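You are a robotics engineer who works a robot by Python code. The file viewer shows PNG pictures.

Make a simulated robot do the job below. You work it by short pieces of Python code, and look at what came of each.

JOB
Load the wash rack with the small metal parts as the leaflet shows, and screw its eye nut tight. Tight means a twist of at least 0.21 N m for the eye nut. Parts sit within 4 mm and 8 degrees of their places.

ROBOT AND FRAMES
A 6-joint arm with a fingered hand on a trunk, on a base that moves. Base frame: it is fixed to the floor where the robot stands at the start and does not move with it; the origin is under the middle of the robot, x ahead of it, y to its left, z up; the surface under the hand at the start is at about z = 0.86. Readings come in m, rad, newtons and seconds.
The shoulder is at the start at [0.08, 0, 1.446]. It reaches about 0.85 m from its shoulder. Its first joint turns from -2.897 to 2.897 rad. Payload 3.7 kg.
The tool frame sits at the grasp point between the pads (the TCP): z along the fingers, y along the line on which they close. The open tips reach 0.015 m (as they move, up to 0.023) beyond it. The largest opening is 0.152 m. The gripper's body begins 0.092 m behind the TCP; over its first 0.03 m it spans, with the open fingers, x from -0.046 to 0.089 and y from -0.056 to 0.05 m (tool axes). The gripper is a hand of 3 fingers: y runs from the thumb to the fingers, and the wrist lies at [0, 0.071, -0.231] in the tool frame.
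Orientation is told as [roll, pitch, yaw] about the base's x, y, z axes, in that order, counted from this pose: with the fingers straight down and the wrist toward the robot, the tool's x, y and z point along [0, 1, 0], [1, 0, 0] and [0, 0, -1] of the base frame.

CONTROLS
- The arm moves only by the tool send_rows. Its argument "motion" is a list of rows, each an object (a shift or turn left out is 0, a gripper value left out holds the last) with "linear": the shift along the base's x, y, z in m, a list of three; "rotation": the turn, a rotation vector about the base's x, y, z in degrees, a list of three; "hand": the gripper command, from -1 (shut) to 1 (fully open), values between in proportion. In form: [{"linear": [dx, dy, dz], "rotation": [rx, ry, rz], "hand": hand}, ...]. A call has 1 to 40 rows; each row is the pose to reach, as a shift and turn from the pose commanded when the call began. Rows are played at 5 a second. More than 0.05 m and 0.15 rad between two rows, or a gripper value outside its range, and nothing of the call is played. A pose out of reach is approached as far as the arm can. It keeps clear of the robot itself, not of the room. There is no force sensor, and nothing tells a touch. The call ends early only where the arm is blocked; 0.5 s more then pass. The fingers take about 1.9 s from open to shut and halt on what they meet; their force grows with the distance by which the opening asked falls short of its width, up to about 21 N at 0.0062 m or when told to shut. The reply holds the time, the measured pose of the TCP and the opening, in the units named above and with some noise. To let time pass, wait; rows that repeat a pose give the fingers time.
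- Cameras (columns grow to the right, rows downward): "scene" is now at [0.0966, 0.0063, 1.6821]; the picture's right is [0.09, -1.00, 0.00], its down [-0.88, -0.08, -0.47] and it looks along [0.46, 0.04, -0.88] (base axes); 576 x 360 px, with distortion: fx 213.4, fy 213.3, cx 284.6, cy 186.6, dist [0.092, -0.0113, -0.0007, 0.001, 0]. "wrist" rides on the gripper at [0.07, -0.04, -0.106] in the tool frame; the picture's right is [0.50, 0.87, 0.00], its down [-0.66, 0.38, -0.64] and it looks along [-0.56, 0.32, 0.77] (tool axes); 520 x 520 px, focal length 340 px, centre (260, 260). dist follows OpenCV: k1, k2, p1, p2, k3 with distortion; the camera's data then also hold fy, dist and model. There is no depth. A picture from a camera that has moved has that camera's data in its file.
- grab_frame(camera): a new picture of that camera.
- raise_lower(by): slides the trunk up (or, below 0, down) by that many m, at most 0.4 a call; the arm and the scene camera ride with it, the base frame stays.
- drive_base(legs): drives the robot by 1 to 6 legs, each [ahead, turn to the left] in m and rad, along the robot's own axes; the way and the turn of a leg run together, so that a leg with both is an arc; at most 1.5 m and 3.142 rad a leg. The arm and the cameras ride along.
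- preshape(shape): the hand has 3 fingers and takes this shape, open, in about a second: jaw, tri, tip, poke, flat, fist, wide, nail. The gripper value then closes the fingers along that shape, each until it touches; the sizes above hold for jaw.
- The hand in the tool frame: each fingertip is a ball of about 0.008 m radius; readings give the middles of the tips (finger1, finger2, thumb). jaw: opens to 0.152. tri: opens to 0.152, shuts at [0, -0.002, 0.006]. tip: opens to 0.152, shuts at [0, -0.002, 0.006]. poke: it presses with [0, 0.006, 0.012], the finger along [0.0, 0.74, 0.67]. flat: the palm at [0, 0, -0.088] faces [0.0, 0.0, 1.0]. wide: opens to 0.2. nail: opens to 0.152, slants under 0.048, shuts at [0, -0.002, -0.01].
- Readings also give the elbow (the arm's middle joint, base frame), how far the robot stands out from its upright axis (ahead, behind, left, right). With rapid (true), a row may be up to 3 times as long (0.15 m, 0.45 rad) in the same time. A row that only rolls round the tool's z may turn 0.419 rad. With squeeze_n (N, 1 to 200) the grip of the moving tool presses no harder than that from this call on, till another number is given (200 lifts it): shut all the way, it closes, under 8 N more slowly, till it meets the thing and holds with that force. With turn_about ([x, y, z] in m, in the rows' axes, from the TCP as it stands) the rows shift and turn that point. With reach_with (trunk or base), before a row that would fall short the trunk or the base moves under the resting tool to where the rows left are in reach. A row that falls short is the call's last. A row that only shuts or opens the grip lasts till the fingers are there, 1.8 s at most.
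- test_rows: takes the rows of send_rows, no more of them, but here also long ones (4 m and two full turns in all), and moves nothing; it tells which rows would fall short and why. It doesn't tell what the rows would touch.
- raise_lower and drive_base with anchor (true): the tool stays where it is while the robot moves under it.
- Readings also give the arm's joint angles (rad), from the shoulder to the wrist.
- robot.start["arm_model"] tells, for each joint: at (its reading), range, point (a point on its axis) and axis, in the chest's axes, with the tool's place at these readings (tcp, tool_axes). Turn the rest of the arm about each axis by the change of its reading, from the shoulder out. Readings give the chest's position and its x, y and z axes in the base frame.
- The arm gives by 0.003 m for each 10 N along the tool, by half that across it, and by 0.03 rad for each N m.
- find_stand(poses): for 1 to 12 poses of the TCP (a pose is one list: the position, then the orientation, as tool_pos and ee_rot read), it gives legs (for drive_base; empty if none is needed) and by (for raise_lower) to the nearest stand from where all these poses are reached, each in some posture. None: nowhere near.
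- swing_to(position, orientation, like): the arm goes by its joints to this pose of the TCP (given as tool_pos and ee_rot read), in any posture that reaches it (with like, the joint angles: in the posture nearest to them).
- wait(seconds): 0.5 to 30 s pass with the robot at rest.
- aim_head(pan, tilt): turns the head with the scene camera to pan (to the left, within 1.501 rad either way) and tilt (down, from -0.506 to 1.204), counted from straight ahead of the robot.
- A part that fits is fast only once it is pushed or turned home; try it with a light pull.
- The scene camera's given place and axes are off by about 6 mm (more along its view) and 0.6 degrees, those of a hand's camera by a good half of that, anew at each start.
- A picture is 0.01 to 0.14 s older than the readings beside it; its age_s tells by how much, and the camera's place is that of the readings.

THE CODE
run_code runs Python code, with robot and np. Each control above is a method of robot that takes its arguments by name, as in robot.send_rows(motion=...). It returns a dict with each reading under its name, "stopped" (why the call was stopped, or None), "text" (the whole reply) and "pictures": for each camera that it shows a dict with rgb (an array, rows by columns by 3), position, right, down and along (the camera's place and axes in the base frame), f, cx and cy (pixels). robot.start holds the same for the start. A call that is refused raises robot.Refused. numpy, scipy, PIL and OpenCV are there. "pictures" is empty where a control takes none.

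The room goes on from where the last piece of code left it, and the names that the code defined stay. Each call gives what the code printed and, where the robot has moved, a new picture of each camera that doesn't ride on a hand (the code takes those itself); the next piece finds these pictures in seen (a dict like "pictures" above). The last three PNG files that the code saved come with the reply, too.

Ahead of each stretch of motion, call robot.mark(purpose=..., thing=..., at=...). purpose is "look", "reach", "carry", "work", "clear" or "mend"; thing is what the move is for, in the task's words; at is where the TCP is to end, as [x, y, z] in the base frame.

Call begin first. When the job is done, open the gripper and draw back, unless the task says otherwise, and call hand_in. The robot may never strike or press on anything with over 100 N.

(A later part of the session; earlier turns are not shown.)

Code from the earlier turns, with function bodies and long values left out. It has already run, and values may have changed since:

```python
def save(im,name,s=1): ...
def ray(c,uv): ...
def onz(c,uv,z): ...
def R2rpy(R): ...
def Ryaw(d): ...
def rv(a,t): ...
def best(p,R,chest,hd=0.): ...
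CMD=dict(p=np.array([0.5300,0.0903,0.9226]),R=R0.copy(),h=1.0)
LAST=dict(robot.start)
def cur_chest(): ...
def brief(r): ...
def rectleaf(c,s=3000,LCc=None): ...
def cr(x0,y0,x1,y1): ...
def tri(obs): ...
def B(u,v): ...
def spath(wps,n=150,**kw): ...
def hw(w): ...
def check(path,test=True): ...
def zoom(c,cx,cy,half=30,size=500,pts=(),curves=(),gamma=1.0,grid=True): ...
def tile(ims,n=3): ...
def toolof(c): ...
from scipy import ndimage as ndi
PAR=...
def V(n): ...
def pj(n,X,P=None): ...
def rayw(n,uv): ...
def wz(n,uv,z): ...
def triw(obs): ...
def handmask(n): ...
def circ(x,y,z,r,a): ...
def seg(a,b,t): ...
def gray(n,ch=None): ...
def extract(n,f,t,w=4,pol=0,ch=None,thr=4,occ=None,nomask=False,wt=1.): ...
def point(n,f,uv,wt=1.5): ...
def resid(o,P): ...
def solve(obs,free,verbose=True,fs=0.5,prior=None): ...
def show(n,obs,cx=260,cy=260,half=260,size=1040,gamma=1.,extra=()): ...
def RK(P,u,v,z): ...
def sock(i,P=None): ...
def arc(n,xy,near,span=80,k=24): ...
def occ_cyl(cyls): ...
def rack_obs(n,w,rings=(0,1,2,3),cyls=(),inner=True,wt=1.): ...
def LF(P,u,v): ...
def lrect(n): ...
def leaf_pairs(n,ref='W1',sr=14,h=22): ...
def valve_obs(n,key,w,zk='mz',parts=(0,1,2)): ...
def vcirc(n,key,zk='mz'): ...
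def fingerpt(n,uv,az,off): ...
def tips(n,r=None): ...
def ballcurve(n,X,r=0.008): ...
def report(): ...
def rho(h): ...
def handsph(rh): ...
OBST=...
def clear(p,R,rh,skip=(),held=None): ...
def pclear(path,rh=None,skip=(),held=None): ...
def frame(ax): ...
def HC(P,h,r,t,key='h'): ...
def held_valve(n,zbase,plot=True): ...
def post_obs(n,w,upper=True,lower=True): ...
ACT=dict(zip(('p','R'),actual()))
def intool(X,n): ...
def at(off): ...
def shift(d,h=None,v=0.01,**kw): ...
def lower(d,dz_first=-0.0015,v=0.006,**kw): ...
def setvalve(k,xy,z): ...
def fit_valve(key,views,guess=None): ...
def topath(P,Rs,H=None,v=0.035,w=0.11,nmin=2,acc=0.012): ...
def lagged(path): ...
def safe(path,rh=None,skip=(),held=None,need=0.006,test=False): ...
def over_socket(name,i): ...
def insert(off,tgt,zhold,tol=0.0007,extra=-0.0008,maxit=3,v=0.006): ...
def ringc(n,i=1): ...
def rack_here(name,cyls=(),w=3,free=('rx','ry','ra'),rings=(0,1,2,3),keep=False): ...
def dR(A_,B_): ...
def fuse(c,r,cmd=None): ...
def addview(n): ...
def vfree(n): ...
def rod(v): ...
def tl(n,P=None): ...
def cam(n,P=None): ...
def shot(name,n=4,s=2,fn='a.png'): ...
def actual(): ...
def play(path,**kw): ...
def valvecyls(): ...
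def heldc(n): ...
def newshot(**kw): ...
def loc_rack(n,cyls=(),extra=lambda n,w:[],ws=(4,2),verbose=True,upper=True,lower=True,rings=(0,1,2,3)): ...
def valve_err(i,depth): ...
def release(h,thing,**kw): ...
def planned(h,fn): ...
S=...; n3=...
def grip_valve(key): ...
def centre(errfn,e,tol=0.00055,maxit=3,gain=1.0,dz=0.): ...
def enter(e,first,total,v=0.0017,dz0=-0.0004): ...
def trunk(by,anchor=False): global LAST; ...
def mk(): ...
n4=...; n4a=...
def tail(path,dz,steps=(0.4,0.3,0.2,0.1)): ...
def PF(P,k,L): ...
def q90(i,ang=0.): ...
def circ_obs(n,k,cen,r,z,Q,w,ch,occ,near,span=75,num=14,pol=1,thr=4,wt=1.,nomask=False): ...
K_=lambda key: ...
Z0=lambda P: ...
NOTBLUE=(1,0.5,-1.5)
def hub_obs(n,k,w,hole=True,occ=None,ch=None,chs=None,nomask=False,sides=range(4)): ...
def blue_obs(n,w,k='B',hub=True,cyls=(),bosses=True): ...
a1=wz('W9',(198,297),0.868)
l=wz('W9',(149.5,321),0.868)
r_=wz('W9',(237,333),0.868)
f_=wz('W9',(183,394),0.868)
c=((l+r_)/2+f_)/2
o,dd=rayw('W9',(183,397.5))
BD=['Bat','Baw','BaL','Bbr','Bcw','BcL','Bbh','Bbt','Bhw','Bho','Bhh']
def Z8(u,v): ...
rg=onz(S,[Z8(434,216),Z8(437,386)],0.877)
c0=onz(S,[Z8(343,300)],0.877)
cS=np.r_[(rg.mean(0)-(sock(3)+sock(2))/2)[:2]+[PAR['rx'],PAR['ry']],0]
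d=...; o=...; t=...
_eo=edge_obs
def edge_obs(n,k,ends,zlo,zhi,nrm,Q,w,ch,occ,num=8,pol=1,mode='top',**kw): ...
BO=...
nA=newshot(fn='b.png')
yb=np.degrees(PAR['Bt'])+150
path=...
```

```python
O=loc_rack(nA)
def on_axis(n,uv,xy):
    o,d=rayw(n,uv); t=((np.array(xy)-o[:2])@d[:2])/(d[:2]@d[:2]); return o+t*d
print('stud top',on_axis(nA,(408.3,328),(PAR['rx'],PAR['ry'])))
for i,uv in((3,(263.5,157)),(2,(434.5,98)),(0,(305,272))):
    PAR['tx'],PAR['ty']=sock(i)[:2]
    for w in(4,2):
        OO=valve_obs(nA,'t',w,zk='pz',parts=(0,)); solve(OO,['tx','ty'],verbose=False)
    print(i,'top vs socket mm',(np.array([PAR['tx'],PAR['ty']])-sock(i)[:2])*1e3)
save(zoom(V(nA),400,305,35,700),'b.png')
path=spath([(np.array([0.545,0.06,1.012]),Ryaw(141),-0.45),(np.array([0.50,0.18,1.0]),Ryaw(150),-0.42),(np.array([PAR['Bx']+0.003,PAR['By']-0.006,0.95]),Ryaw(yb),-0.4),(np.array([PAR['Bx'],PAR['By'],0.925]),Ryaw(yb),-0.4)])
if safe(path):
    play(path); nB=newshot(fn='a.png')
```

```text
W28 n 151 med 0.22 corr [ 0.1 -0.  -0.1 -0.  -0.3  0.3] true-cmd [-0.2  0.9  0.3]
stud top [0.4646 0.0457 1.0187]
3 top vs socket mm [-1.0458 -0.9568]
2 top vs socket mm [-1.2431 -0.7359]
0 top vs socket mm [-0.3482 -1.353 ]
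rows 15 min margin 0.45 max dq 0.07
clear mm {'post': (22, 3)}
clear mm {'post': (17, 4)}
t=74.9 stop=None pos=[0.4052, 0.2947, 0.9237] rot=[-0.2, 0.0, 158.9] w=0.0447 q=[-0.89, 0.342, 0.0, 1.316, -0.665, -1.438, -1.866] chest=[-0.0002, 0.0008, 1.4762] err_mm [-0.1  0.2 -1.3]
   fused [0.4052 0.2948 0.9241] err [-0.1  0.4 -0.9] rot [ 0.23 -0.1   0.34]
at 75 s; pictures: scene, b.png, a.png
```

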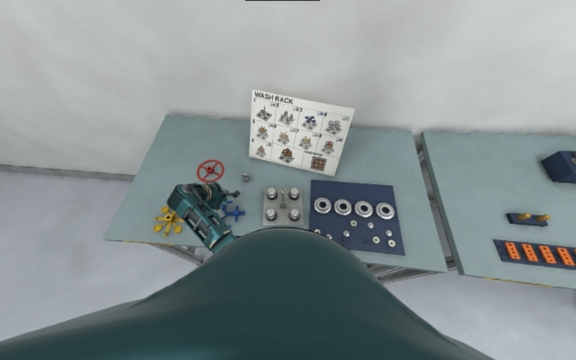

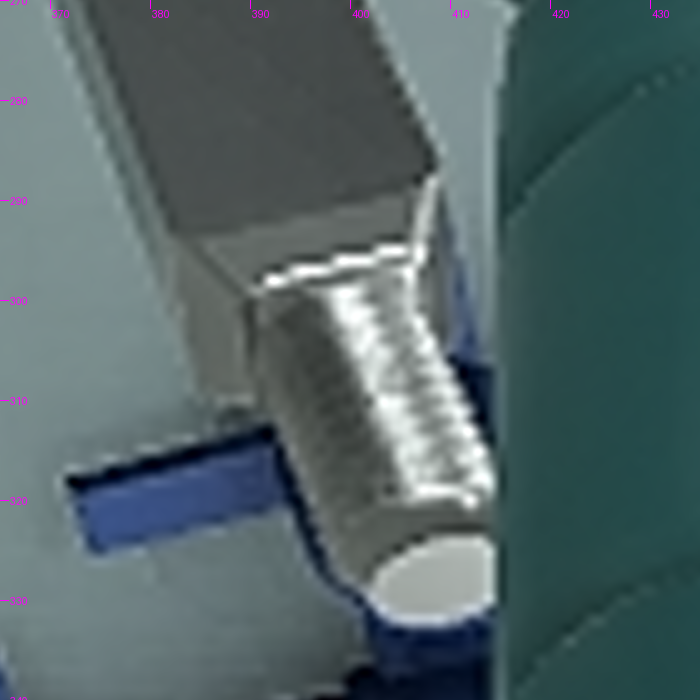

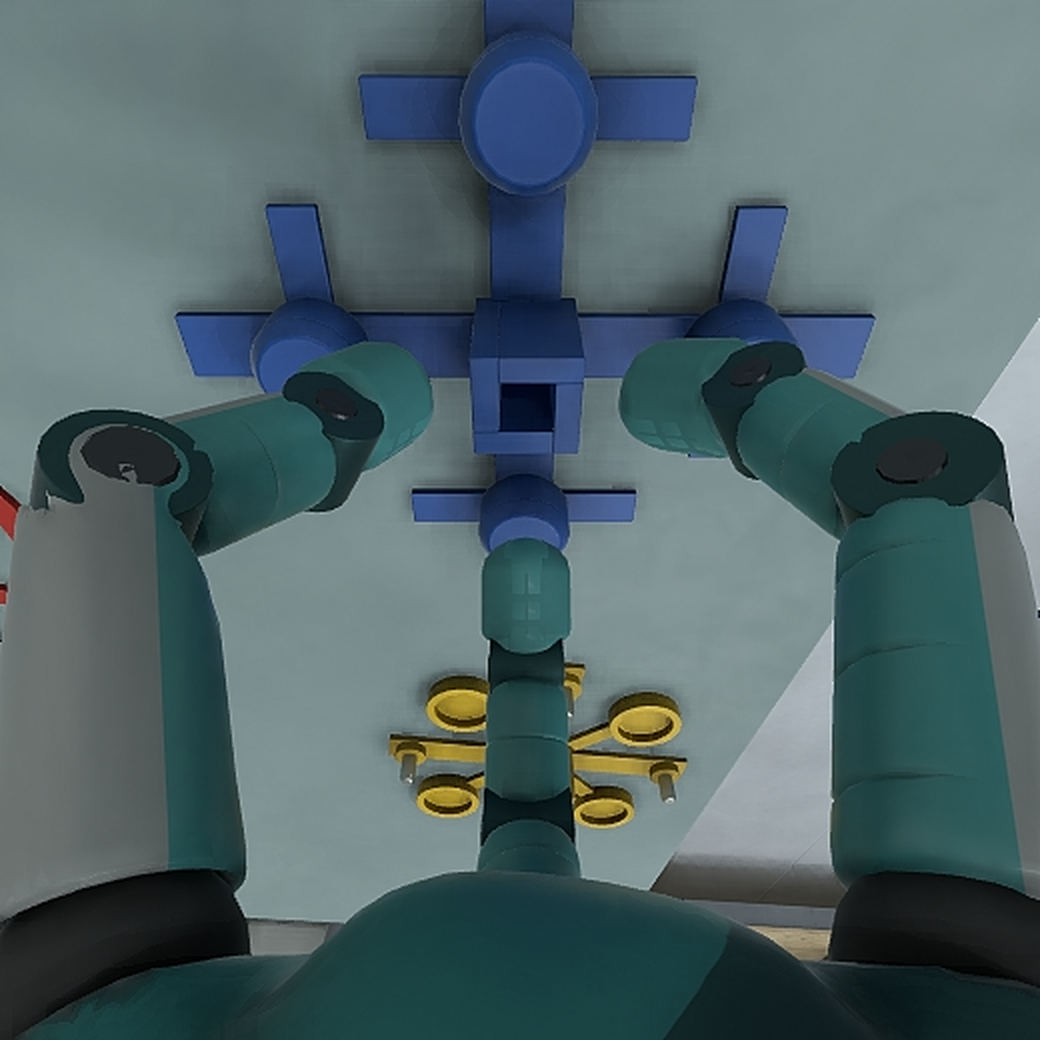

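```python
OBST['post']=[(PAR['rx'],PAR['ry'],0.018,0.86,0.925),(PAR['rx'],PAR['ry'],0.0087,0.92,1.003),(PAR['rx'],PAR['ry'],0.0045,1.0,1.020)]
for w in(4,2):
    BO=blue_obs('W9',w)+blue_obs('W5',w,hub=False)+blue_obs(nA,w,hub=False)+blue_obs(nB,w)
    solve(BO,['Bx','By','Bz','Bt']+BD[1:]+vfree(nB))
save(show(nB,BO,263,150,180,1000),'b.png')
g=np.array([PAR['Bx'],PAR['By'],PAR['Bz']+PAR['Bhh']-0.0025]); Rg=Ryaw(np.degrees(PAR['Bt'])+150); pt,Rt=tl(nB)
Rc=Rg@Rt.T@CMD['R']; e=pt-CMD['p']
play(spath([(g-e*0.7,Rc,-0.45)],v=0.014)); print((ACT['p']-g)*1e3)
if np.linalg.norm(ACT['p']-g)<0.0025:
    r=play([(CMD['p'],CMD['R'],-1)],squeeze_n=12); print(r['fingertips']); nB2=newshot(fn='a.png')
```

```text
n 552 med|r| 0.12 out 0.01 Bx=0.4053(0.1) By=0.2943(0.4) Bz=0.8599(0.2) Bt=0.1493(0.9) Baw=0.0091(0.1) BaL=0.0921(0.2) Bbr=0.0561(0.1) Bcw=0.0060(0.0) BcL=0.0360(0.1) Bbh=0.0203(0.1) Bbt=0.0107(0.1) Bhw=0.0130(0.1) Bho=0.0066(0.1) Bhh=0.0344(0.1) W29_x=0.0003(0.1) W29_y=-0.0001(0.3) W29_z=-0.0004(0.2) W29_a=-0.0000(0.7) W29_b=0.0002(0.7) W29_c=-0.0001(0.7)
n 551 med|r| 0.12 out 0.01 Bx=0.4053(0.1) By=0.2943(0.4) Bz=0.8599(0.2) Bt=0.1493(0.9) Baw=0.0091(0.1) BaL=0.0921(0.2) Bbr=0.0561(0.1) Bcw=0.0060(0.0) BcL=0.0360(0.1) Bbh=0.0203(0.1) Bbt=0.0107(0.1) Bhw=0.0130(0.1) Bho=0.0066(0.1) Bhh=0.0344(0.1) W29_x=0.0003(0.1) W29_y=-0.0001(0.3) W29_z=-0.0004(0.2) W29_a=-0.0000(0.7) W29_b=0.0001(0.7) W29_c=-0.0000(0.7)
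t=76.2 stop=None pos=[0.4059, 0.2942, 0.8936] rot=[-0.2, 0.0, 158.4] w=0.0431 q=[-0.888, 0.358, 0.0, 1.173, -0.679, -1.346, -1.778] chest=[-0.0, 0.0007, 1.4762] err_mm [0.8 0.1 0.9]
   fused [0.4056 0.2943 0.8937] err [0.5 0.2 0.9] rot [ 0.44 -0.11  0.06]
[0.365  0.0231 1.8805]
t=77.3 stop=None pos=[0.4048, 0.2954, 0.8926] rot=[-0.2, 0.0, 158.4] w=0.0285 q=[-0.89, 0.356, 0.0, 1.178, -0.679, -1.347, -1.778] chest=[-0.0001, 0.0012, 1.4762] err_mm [-0.3  1.3 -0.1]
   fused [0.405  0.2951 0.893 ] err [-0.1  1.   0.2] rot [ 0.46 -0.13  0.08]
[[0.0208, 0.0123, 0.0073], [-0.0169, 0.01, 0.0069], [0.0004, -0.0243, 0.0064]]
at 77 s; pictures: scene, b.png, a.png
```

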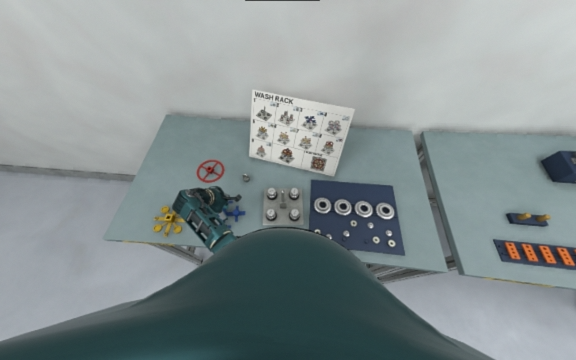

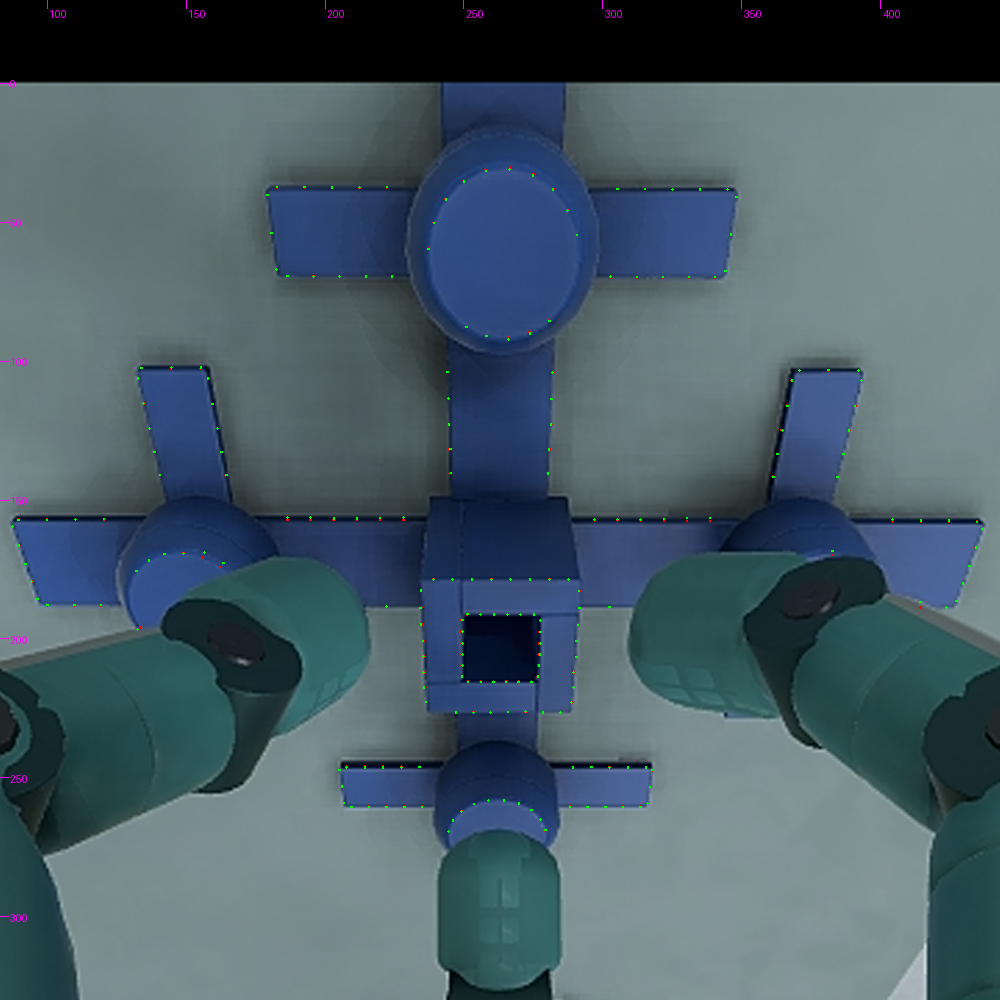

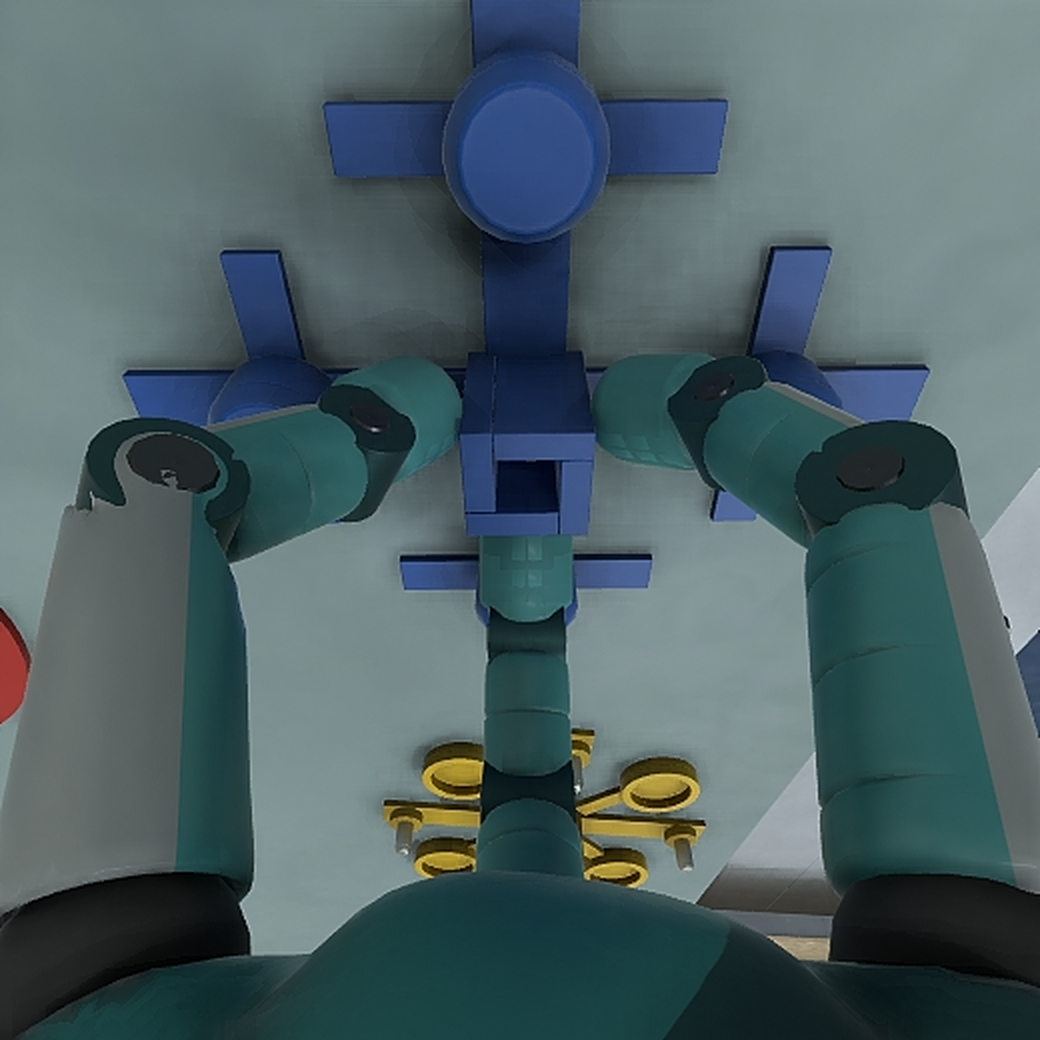

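```python
def fit_part(n,k,obsfn,ws=(4,2),free='xyztab',verbose=True,prior=None):
    for w in ws:
        O=obsfn(n,w); solve(O,[k+c for c in free],verbose=verbose and w==ws[-1],fs=max(.5,w/4),prior=prior)
    return O
def partpose(k):
    o=PF(PAR,k,[[0,0,0]])[0]; return o,(PF(PAR,k,np.eye(3))-o).T
def setpose(k,o,R):
    z=R[:,2]; ax=np.cross([0,0,1.],z); v=ax/max(np.linalg.norm(ax),1e-9)*np.arccos(np.clip(z[2],-1,1)); Rz=rod(v).T@R
    PAR.update({k+'x':o[0],k+'y':o[1],k+'z':o[2],k+'a':v[0],k+'b':v[1],k+'t':np.arctan2(Rz[1,0],Rz[0,0])})
def grasp_of(k,n):
    o,R=partpose(k); p,Rt=tl(n); return Rt.T@(o-p),Rt.T@R
def predict(k,n,G):
    p,Rt=tl(n); setpose(k,p+Rt@G[0],Rt@G[1])
fit_part(nB2,'B',blue_obs); GB=grasp_of('B',nB2); print(GB[0])
HELDB=np.array([[*(GB[0]+GB[1]@q90(i)@[r,t,0.003]),0.004] for i in range(4) for r,t in((0.02,0),(0.04,0),(0.056,0.034),(0.056,-0.034),(0.056,0.017),(0.056,-0.017),(0.07,0),(0.09,0.008),(0.09,-0.008))])
def tool_for(G,o,yaw):
    Rp=q90(0,yaw); Rt=Rp@G[1].T; return np.array(o)-Rt@G[0],Rt
pe,Re=tool_for(GB,[PAR['rx'],PAR['ry'],1.025],PAR['ra']); print(pe,np.degrees(R2rpy(Re)))
Re=rv([0,0,1],np.radians(-0.2))@rv([1,0,0],np.radians(-0.2))@Re; pe=pe-[0,0.0007,0.0]
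g=CMD['p']
path=tail(spath([(g+[0,0,0.035],CMD['R'],-1),(np.array([0.425,0.22,1.02]),Ryaw(158),-1),(np.array([0.445,0.14,1.068]),Re,-1),(pe+[0,0.012,0.014],Re,-1),(pe+[0,0,0.007],Re,-1)]),0.007,(0.4,0.35,0.25))
if safe(path,0.023,held=HELDB,need=0.004):
    robot.mark(purpose='carry',thing='blue tier of the wash rack',at=[PAR['rx'],PAR['ry'],0.957])
    play(path); nB3=newshot(fn='a.png')
```

```text
n 176 med|r| 0.2 out 0.01 Bx=0.4050(0.0) By=0.2945(0.1) Bz=0.8603(0.1) Bt=0.1485(0.9) Ba=-0.0003(1.6) Bb=-0.0008(1.4)
[ 0.0007 -0.0003  0.0327]
[0.4644 0.0463 1.0577] [ -0.2219  -0.0996 154.8053]
rows 17 min margin 0.22 max dq 0.13
clear mm {'post': (13, 16)}
clear mm {'post': (10, 9)}
t=81.0 stop=None pos=[0.464, 0.0468, 1.0571] rot=[-0.1, 0.1, 154.8] w=0.0272 q=[-0.234, 0.208, 0.0, 2.049, -0.415, -1.665, -2.635] chest=[0.0002, 0.0007, 1.4762] err_mm [-0.4  1.2 -0.6]
   fused [0.465  0.0464 1.0574] err [ 0.6  0.7 -0.3] rot [-0.02 -0.08  0.2 ]
at 81 s; pictures: scene, a.png
```

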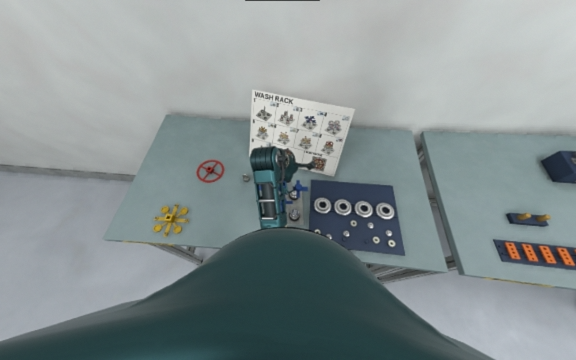

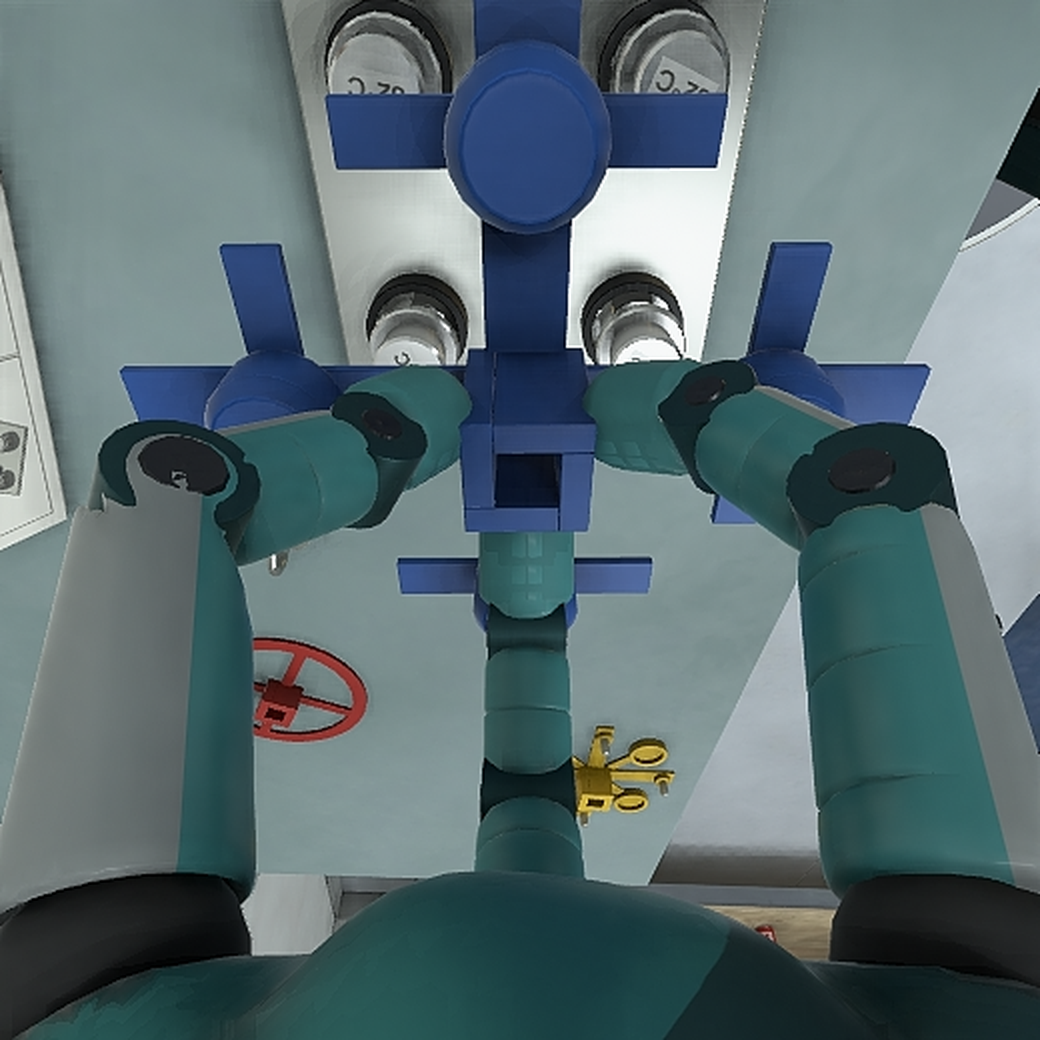

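```python
def colmask(n,cols,it=3):
    im=ndi.gaussian_filter(V(n)['rgb'],(.7,.7,0)); r,g,b=im[...,0],im[...,1],im[...,2]; m=np.zeros(r.shape,bool)
    if 'b' in cols: m|=(b>1.25*g+4)&(b>1.5*r)
    if 'y' in cols: m|=(r>1.5*b+8)&(g>1.3*b+8)
    if 'r' in cols: m|=(r>1.5*g+8)
    return ndi.binary_dilation(ndi.binary_opening(m),iterations=it)
def occ_col(cols):
    cache={}
    def occ(n,X):
        if n not in cache: cache[n]=colmask(n,cols)
        uv=np.clip(pj(n,X),0,519).astype(int); return cache[n][uv[:,1],uv[:,0]]
    return occ
def filt(O,occ):
    for o in O:
        if len(o['t']):
            k=~occ(o['n'],o['f'](PAR,o['t'])); o.update(t=o['t'][k],e=o['e'][k],N=o['N'][k])
    return O
def loc_view(n,obsfn,ws=(4,2)):
    for w in ws:
        O=obsfn(n,w); r=solve(O,vfree(n),verbose=False)
    print(n,'n',len(r),'med',np.median(np.abs(r)).round(2),'corr',(np.array([PAR[k] for k in vfree(n)])*1e3).round(1),'true-cmd',((tl(n)[0]-V(n)['cmd']['p'])*1e3).round(1))
    return O
def rack_under(cols,cyls=()):
    oc=occ_col(cols); return lambda n,w:filt(rack_obs(n,w,cyls=valvecyls()+list(cyls),inner=False),oc)
def tier_err(k):
    o,R=partpose(k); print(k,'offset mm',((o-[PAR['rx'],PAR['ry'],0])[:2]*1e3).round(2),'z',o[2].round(4),'yaw',round((np.degrees(PAR[k+'t']-PAR['ra'])+45)%90-45,2),'tilt',np.degrees([PAR[k+'a'],PAR[k+'b']]).round(2))
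    return o
O1=loc_view(nB3,rack_under('b')); predict('B',nB3,GB); O2=fit_part(nB3,'B',blue_obs,ws=(6,3,2)); GB=grasp_of('B',nB3); o=tier_err('B'); print(GB[0],LAST['fingertips'])
save(show(nB3,O1+O2,263,180,210,1100),'a.png')
```

```text
W31 n 83 med 0.17 corr [ 0.2 -0.3  0.  -0.4 -0.3 -0.1] true-cmd [ 0.8  0.4 -0.2]
n 181 med|r| 0.32 out 0.06 Bx=0.4653(0.0) By=0.0443(0.1) Bz=1.0252(0.1) Bt=0.0829(1.0) Ba=0.0273(2.1) Bb=0.0009(1.4)
B offset mm [ 0.96 -1.33] z 1.0252 yaw -0.27 tilt [1.56 0.05]
[ 0.0015 -0.0008  0.0323] [[0.0191, 0.0111, 0.0062], [-0.0139, 0.0081, 0.005], [0.0, -0.0212, 0.0068]]
at 81 s; pictures: a.png
```

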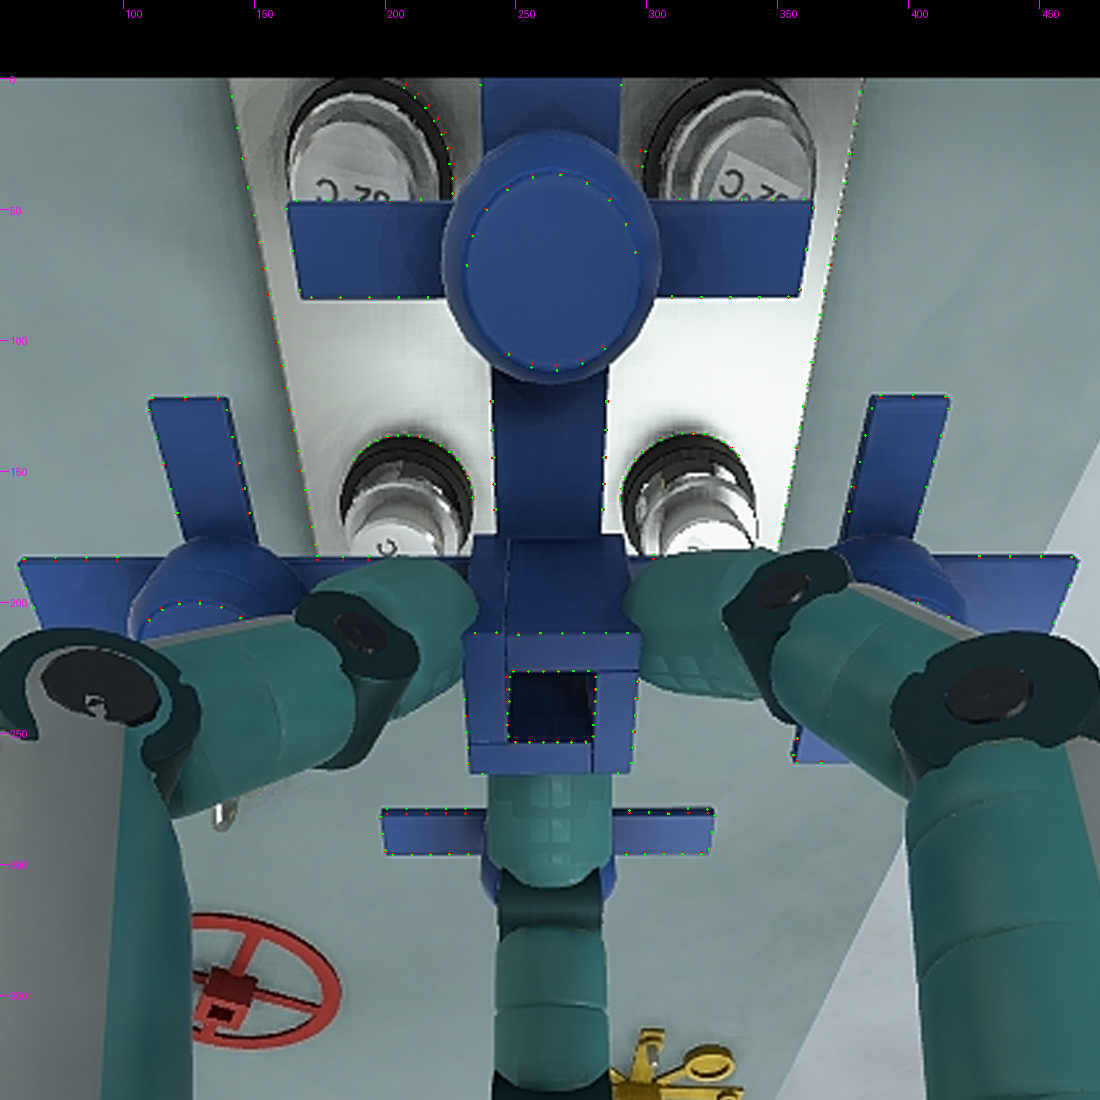

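```python
def cmd_for(n,p,R):
    "command that should put the true tool at (p,R), given the error seen in view n"
    pt,Rt=tl(n); k=V(n)['cmd']; return p-(pt-k['p']),R@Rt.T@k['R']
def tier_to(k,G,n,z,yaw,v=0.005,first=None):
    p,R=cmd_for(n,*tool_for(G,[PAR['rx'],PAR['ry'],z],yaw)); pth=[]
    if first is not None:
        p1=p.copy(); p1[2]=CMD['p'][2]-first; pth=[(p1,R,CMD['h'])]; m=max(1,int(np.ceil((p1[2]-p[2])/v)))
        pth+=[(p1+(p-p1)*(i+1)/m,R,CMD['h']) for i in range(m)]
    else: pth=spath([(p,R,CMD['h'])],v=v)
    return play(pth)
def tier_look(k,G,obsfn,under,ws=(4,2)):
    n=newshot(); O1=loc_view(n,under); predict(k,n,G); O2=fit_part(n,k,obsfn,ws=ws,verbose=False); G2=grasp_of(k,n); o=tier_err(k)
    print('   in hand',G2[0],'slip mm',((G2[0]-G[0])*1e3).round(1),'deg',np.degrees(dR(G2[1],G[1])).round(1)); return n,G2,o,O1+O2
tier_to('B',GB,nB3,1.009,PAR['ra'],first=0.003)
n,GB,o,O=tier_look('B',GB,blue_obs,rack_under('b')); save(show(n,O,263,180,210,1100),'a.png')
```

```text
t=82.1 stop=None pos=[0.4648, 0.049, 1.0424] rot=[1.1, 0.7, 154.7] w=0.027 q=[-0.258, 0.185, 0.0, 2.009, -0.445, -1.614, -2.606] chest=[0.0003, 0.0007, 1.4762] err_mm [1.4 1.2 1. ]
   fused [0.4643 0.0488 1.0418] err [0.9 1.  0.3] rot [ 0.21 -0.14 -0.08]
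W32 n 83 med 0.14 corr [ 0.  -0.   0.1  0.  -0.  -0. ] true-cmd [1.  1.  0.4]
B offset mm [0.23 0.55] z 1.0096 yaw -0.32 tilt [-0.35 -0.21]
   in hand [ 0.0017 -0.0009  0.0323] slip mm [ 0.2 -0.1  0.1] deg [0.4 0.5 0. ]
at 82 s; pictures: scene, a.png
```

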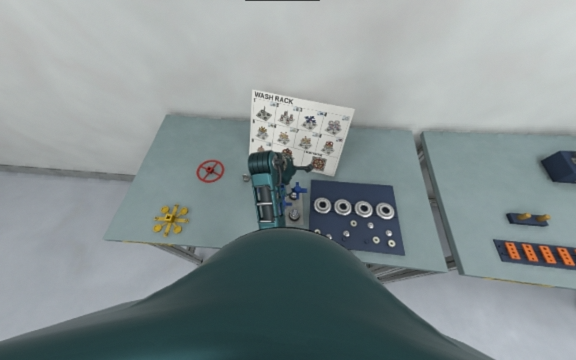

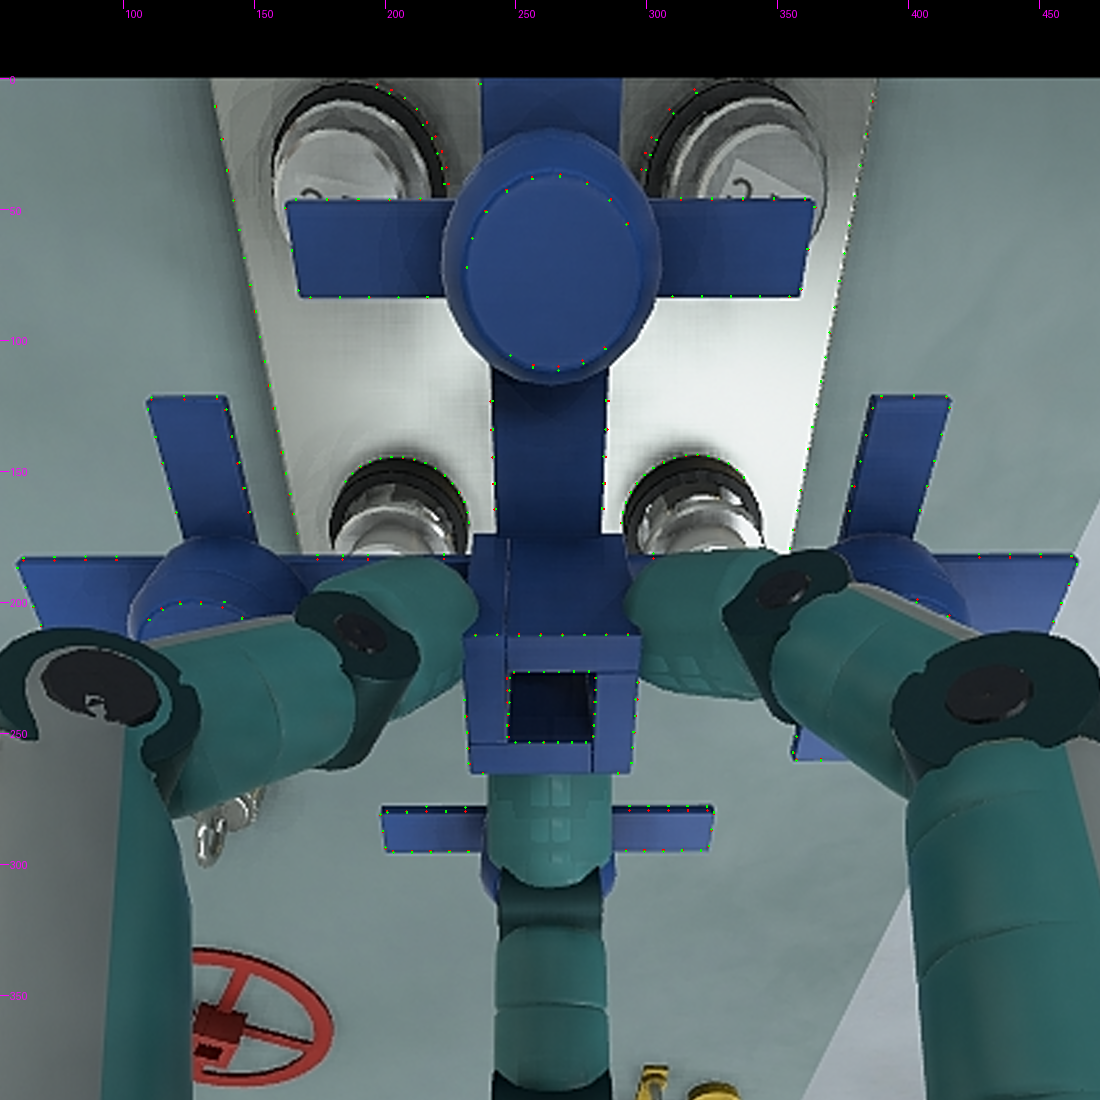

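```python
tier_to('B',GB,n,0.993,PAR['ra'],v=0.004,first=0.002)
n,GB,o,O=tier_look('B',GB,blue_obs,rack_under('b'))
if abs(o[2]-0.993)<0.002:
    tier_to('B',GB,n,0.9275,PAR['ra'],v=0.009)
    n,GB,o,O=tier_look('B',GB,blue_obs,rack_under('b'))
save(show(n,O),'a.png')
```

```text
t=83.6 stop=None pos=[0.4623, 0.0487, 1.0234] rot=[1.3, 0.2, 155.3] w=0.0266 q=[-0.257, 0.162, 0.0, 1.969, -0.438, -1.56, -2.588] chest=[0.0003, -0.0001, 1.4758] err_mm [-1.   1.6 -1.5]
   fused [0.4624 0.0488 1.0243] err [-0.8  1.7 -0.6] rot [-0.09  0.11  0.15]
W33 n 76 med 0.18 corr [ 0.6 -0.1  0.  -0.1 -0.8 -0.2] true-cmd [-0.2  1.6 -0.6]
B offset mm [-0.83 -0.27] z 0.9915 yaw 0.09 tilt [-1.68 -0.51]
   in hand [ 0.0021 -0.0015  0.0329] slip mm [ 0.4 -0.7  0.6] deg [1.2 0.9 0.1]
t=85.7 stop=None pos=[0.4652, 0.0482, 0.9598] rot=[-0.3, -1.0, 155.4] w=0.0263 q=[-0.229, 0.11, 0.0, 1.792, -0.405, -1.349, -2.503] chest=[0.0002, -0.0001, 1.4758] err_mm [ 0.8  1.8 -1.2]
   fused [0.4643 0.0477 0.9608] err [-0.1  1.4 -0.2] rot [0.16 0.14 0.22]
W34 n 20 med 0.25 corr [-0.2  0.4  0.1  0.2  0.2 -0. ] true-cmd [-0.3  1.8 -0.1]
B offset mm [-0.34  0.15] z 0.9282 yaw 0.24 tilt [0.82 0.52]
   in hand [ 0.0023 -0.0014  0.0326] slip mm [ 0.3  0.1 -0.3] deg [-0.6 -0.3 -0.2]
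at 86 s; pictures: scene, a.png
```

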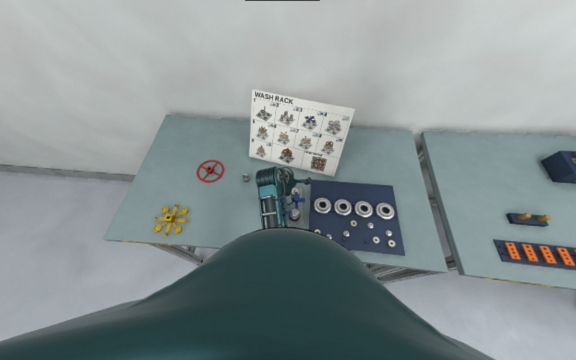

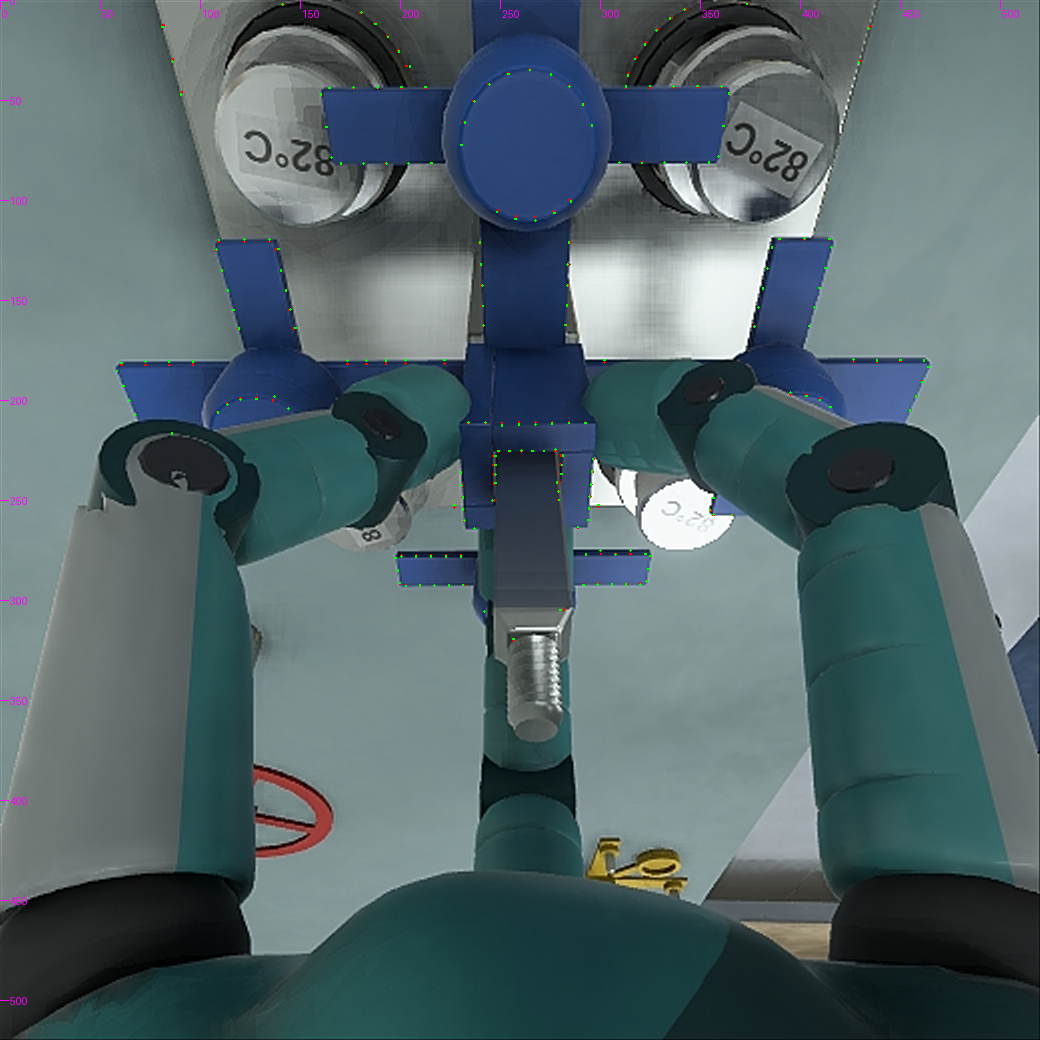

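```python
shift(np.array([0,0,-0.0048]),v=0.004)
n,GB,o,O=tier_look('B',GB,blue_obs,rack_under('b'))
save(tile([zoom(V('W3'),405,125,85,750),zoom(V(n4),390,65,95,750),zoom(V('W0'),105,365,30,750),zoom(V(n4a),425,150,65,750)],2),'a.png')
```

```text
t=86.6 stop=None pos=[0.4645, 0.0478, 0.9561] rot=[-0.3, -1.0, 155.4] w=0.0263 q=[-0.227, 0.108, 0.0, 1.778, -0.405, -1.333, -2.498] chest=[0.0, 0.0002, 1.4758] err_mm [ 0.1  1.4 -0.1]
   fused [0.4642 0.0473 0.957 ] err [-0.2  0.9  0.8] rot [0.16 0.07 0.21]
W35 n 27 med 0.44 corr [ 0.4  0.2  0.1  0.2 -0.2  0.2] true-cmd [0.2 1.1 0.8]
B offset mm [ 0.13 -0.55] z 0.9244 yaw 0.08 tilt [0.49 0.47]
   in hand [ 0.0024 -0.0014  0.0326] slip mm [ 0.1 -0.   0. ] deg [0.1 0.3 0.2]
at 87 s; pictures: scene, a.png
```

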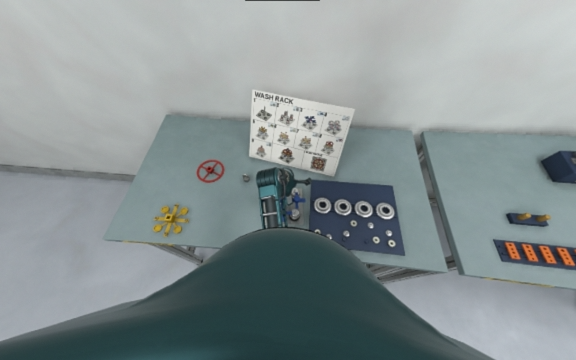

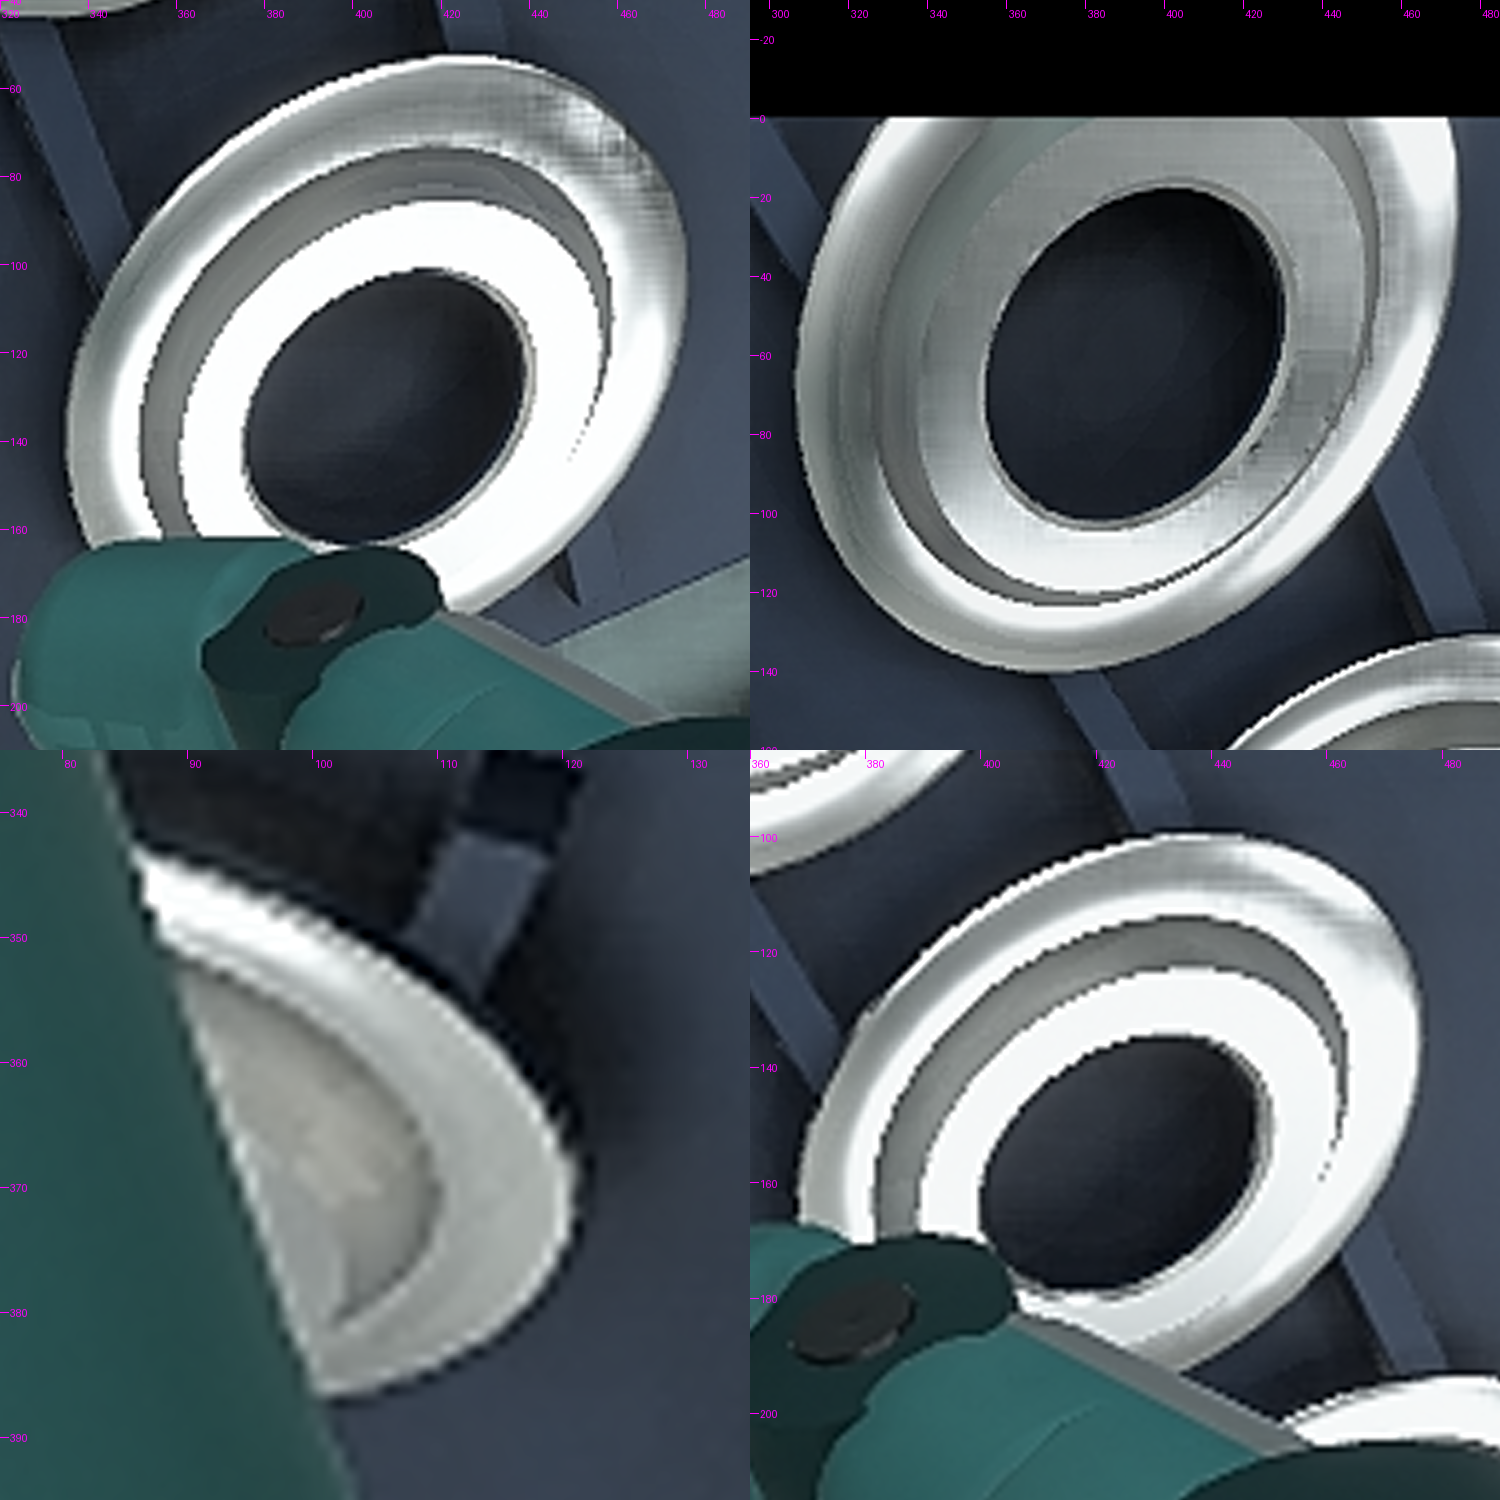

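```python
print(triw([('W2',(371.5,82)),('W3',(405,122)),('W4',(431,140))]),triw([('W2',(373,88)),('W3',(408,132)),('W4',(434,158))]))
x=triw([('W2',(373,88)),('W3',(408,132)),('W4',(434,158))])[0]
PAR.update(dR0=0.035,dR1=0.026,dz1=0.003,dR2=0.023,dz2=0.007,dR3=0.015,dz3=0.007)
for i in range(4): PAR.update({f'D{i}x':x[0]+0.0003*i,f'D{i}y':x[1]-0.0855*i,f'D{i}z':x[2]-0.007,f'D{i}t':0.,f'D{i}a':0.,f'D{i}b':0.})
I3=np.eye(3); C0=lambda P:(0,0)
def disc_obs(n,k,w,which=(0,1,2,3),occ=None,pol0=-1,pol3=1):
    O=[]
    if 0 in which: O.append(circ_obs(n,k,C0,K_('dR0'),Z0,I3,w,None,occ,1,178,60,pol0,thr=6))
    if 1 in which: O.append(circ_obs(n,k,C0,K_('dR1'),K_('dz1'),I3,min(w,3),None,occ,1,90,24,1,thr=6,wt=.6))
    if 2 in which: O.append(circ_obs(n,k,C0,K_('dR2'),K_('dz2'),I3,min(w,3),None,occ,1,90,24,-1,thr=6,wt=.6))
    if 3 in which: O.append(circ_obs(n,k,C0,K_('dR3'),K_('dz3'),I3,w,None,occ,1,75,24,pol3,thr=6))
    return O
DV={'D0':['W2','W3','W4'],'D1':['W7','W8','W3','W4'],'D2':[n3,'W16',n4a,'W7'],'D3':[n4,n4a,'W24']}
for it,w in enumerate((8,5,3,2)):
    DO=sum([disc_obs(n,k,w,(0,3) if it<2 else (0,1,2,3)) for k,vs in DV.items() for n in vs],[])
    solve(DO,[k+c for k in DV for c in 'xyz']+['dR0','dR3','dz3']+(['dR1','dz1','dR2','dz2'] if it>=2 else []),fs=max(.5,w/4),verbose=it==3)
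save(tile([show('W3',DO,405,125,85,750),show(n4,DO,390,65,95,750)],2),'a.png')
print('rail top',triw([('W0',(115,342.5)),('W2',(361,155))]), wz('W0',(116.5,335),0.868))
```

```text
(array([ 0.4743, -0.1212,  0.8655]), [1.0, 0.6, 1.3]) (array([ 0.4778, -0.1227,  0.8814]), [0.1, 0.3, 0.2])
n 1214 med|r| 0.38 out 0.07 D0x=0.4788(0.1) D0y=-0.1227(0.1) D0z=0.8772(0.2) D1x=0.4789(0.1) D1y=-0.2080(0.1) D1z=0.8782(0.2) D2x=0.4786(0.1) D2y=-0.2922(0.1) D2z=0.8780(0.2) D3x=0.4789(0.1) D3y=-0.3776(0.1) D3z=0.8781(0.2) dR0=0.0350(0.0) dR3=0.0154(0.1) dz3=0.0050(0.2) dR1=0.0269(0.1) dz1=0.0006(0.2) dR2=0.0229(0.1) dz2=0.0067(0.2)
rail top (array([ 0.4989, -0.0802,  0.8752]), [0.4, 0.4]) [ 0.4976 -0.081   0.868 ]
at 87 s; pictures: a.png
```

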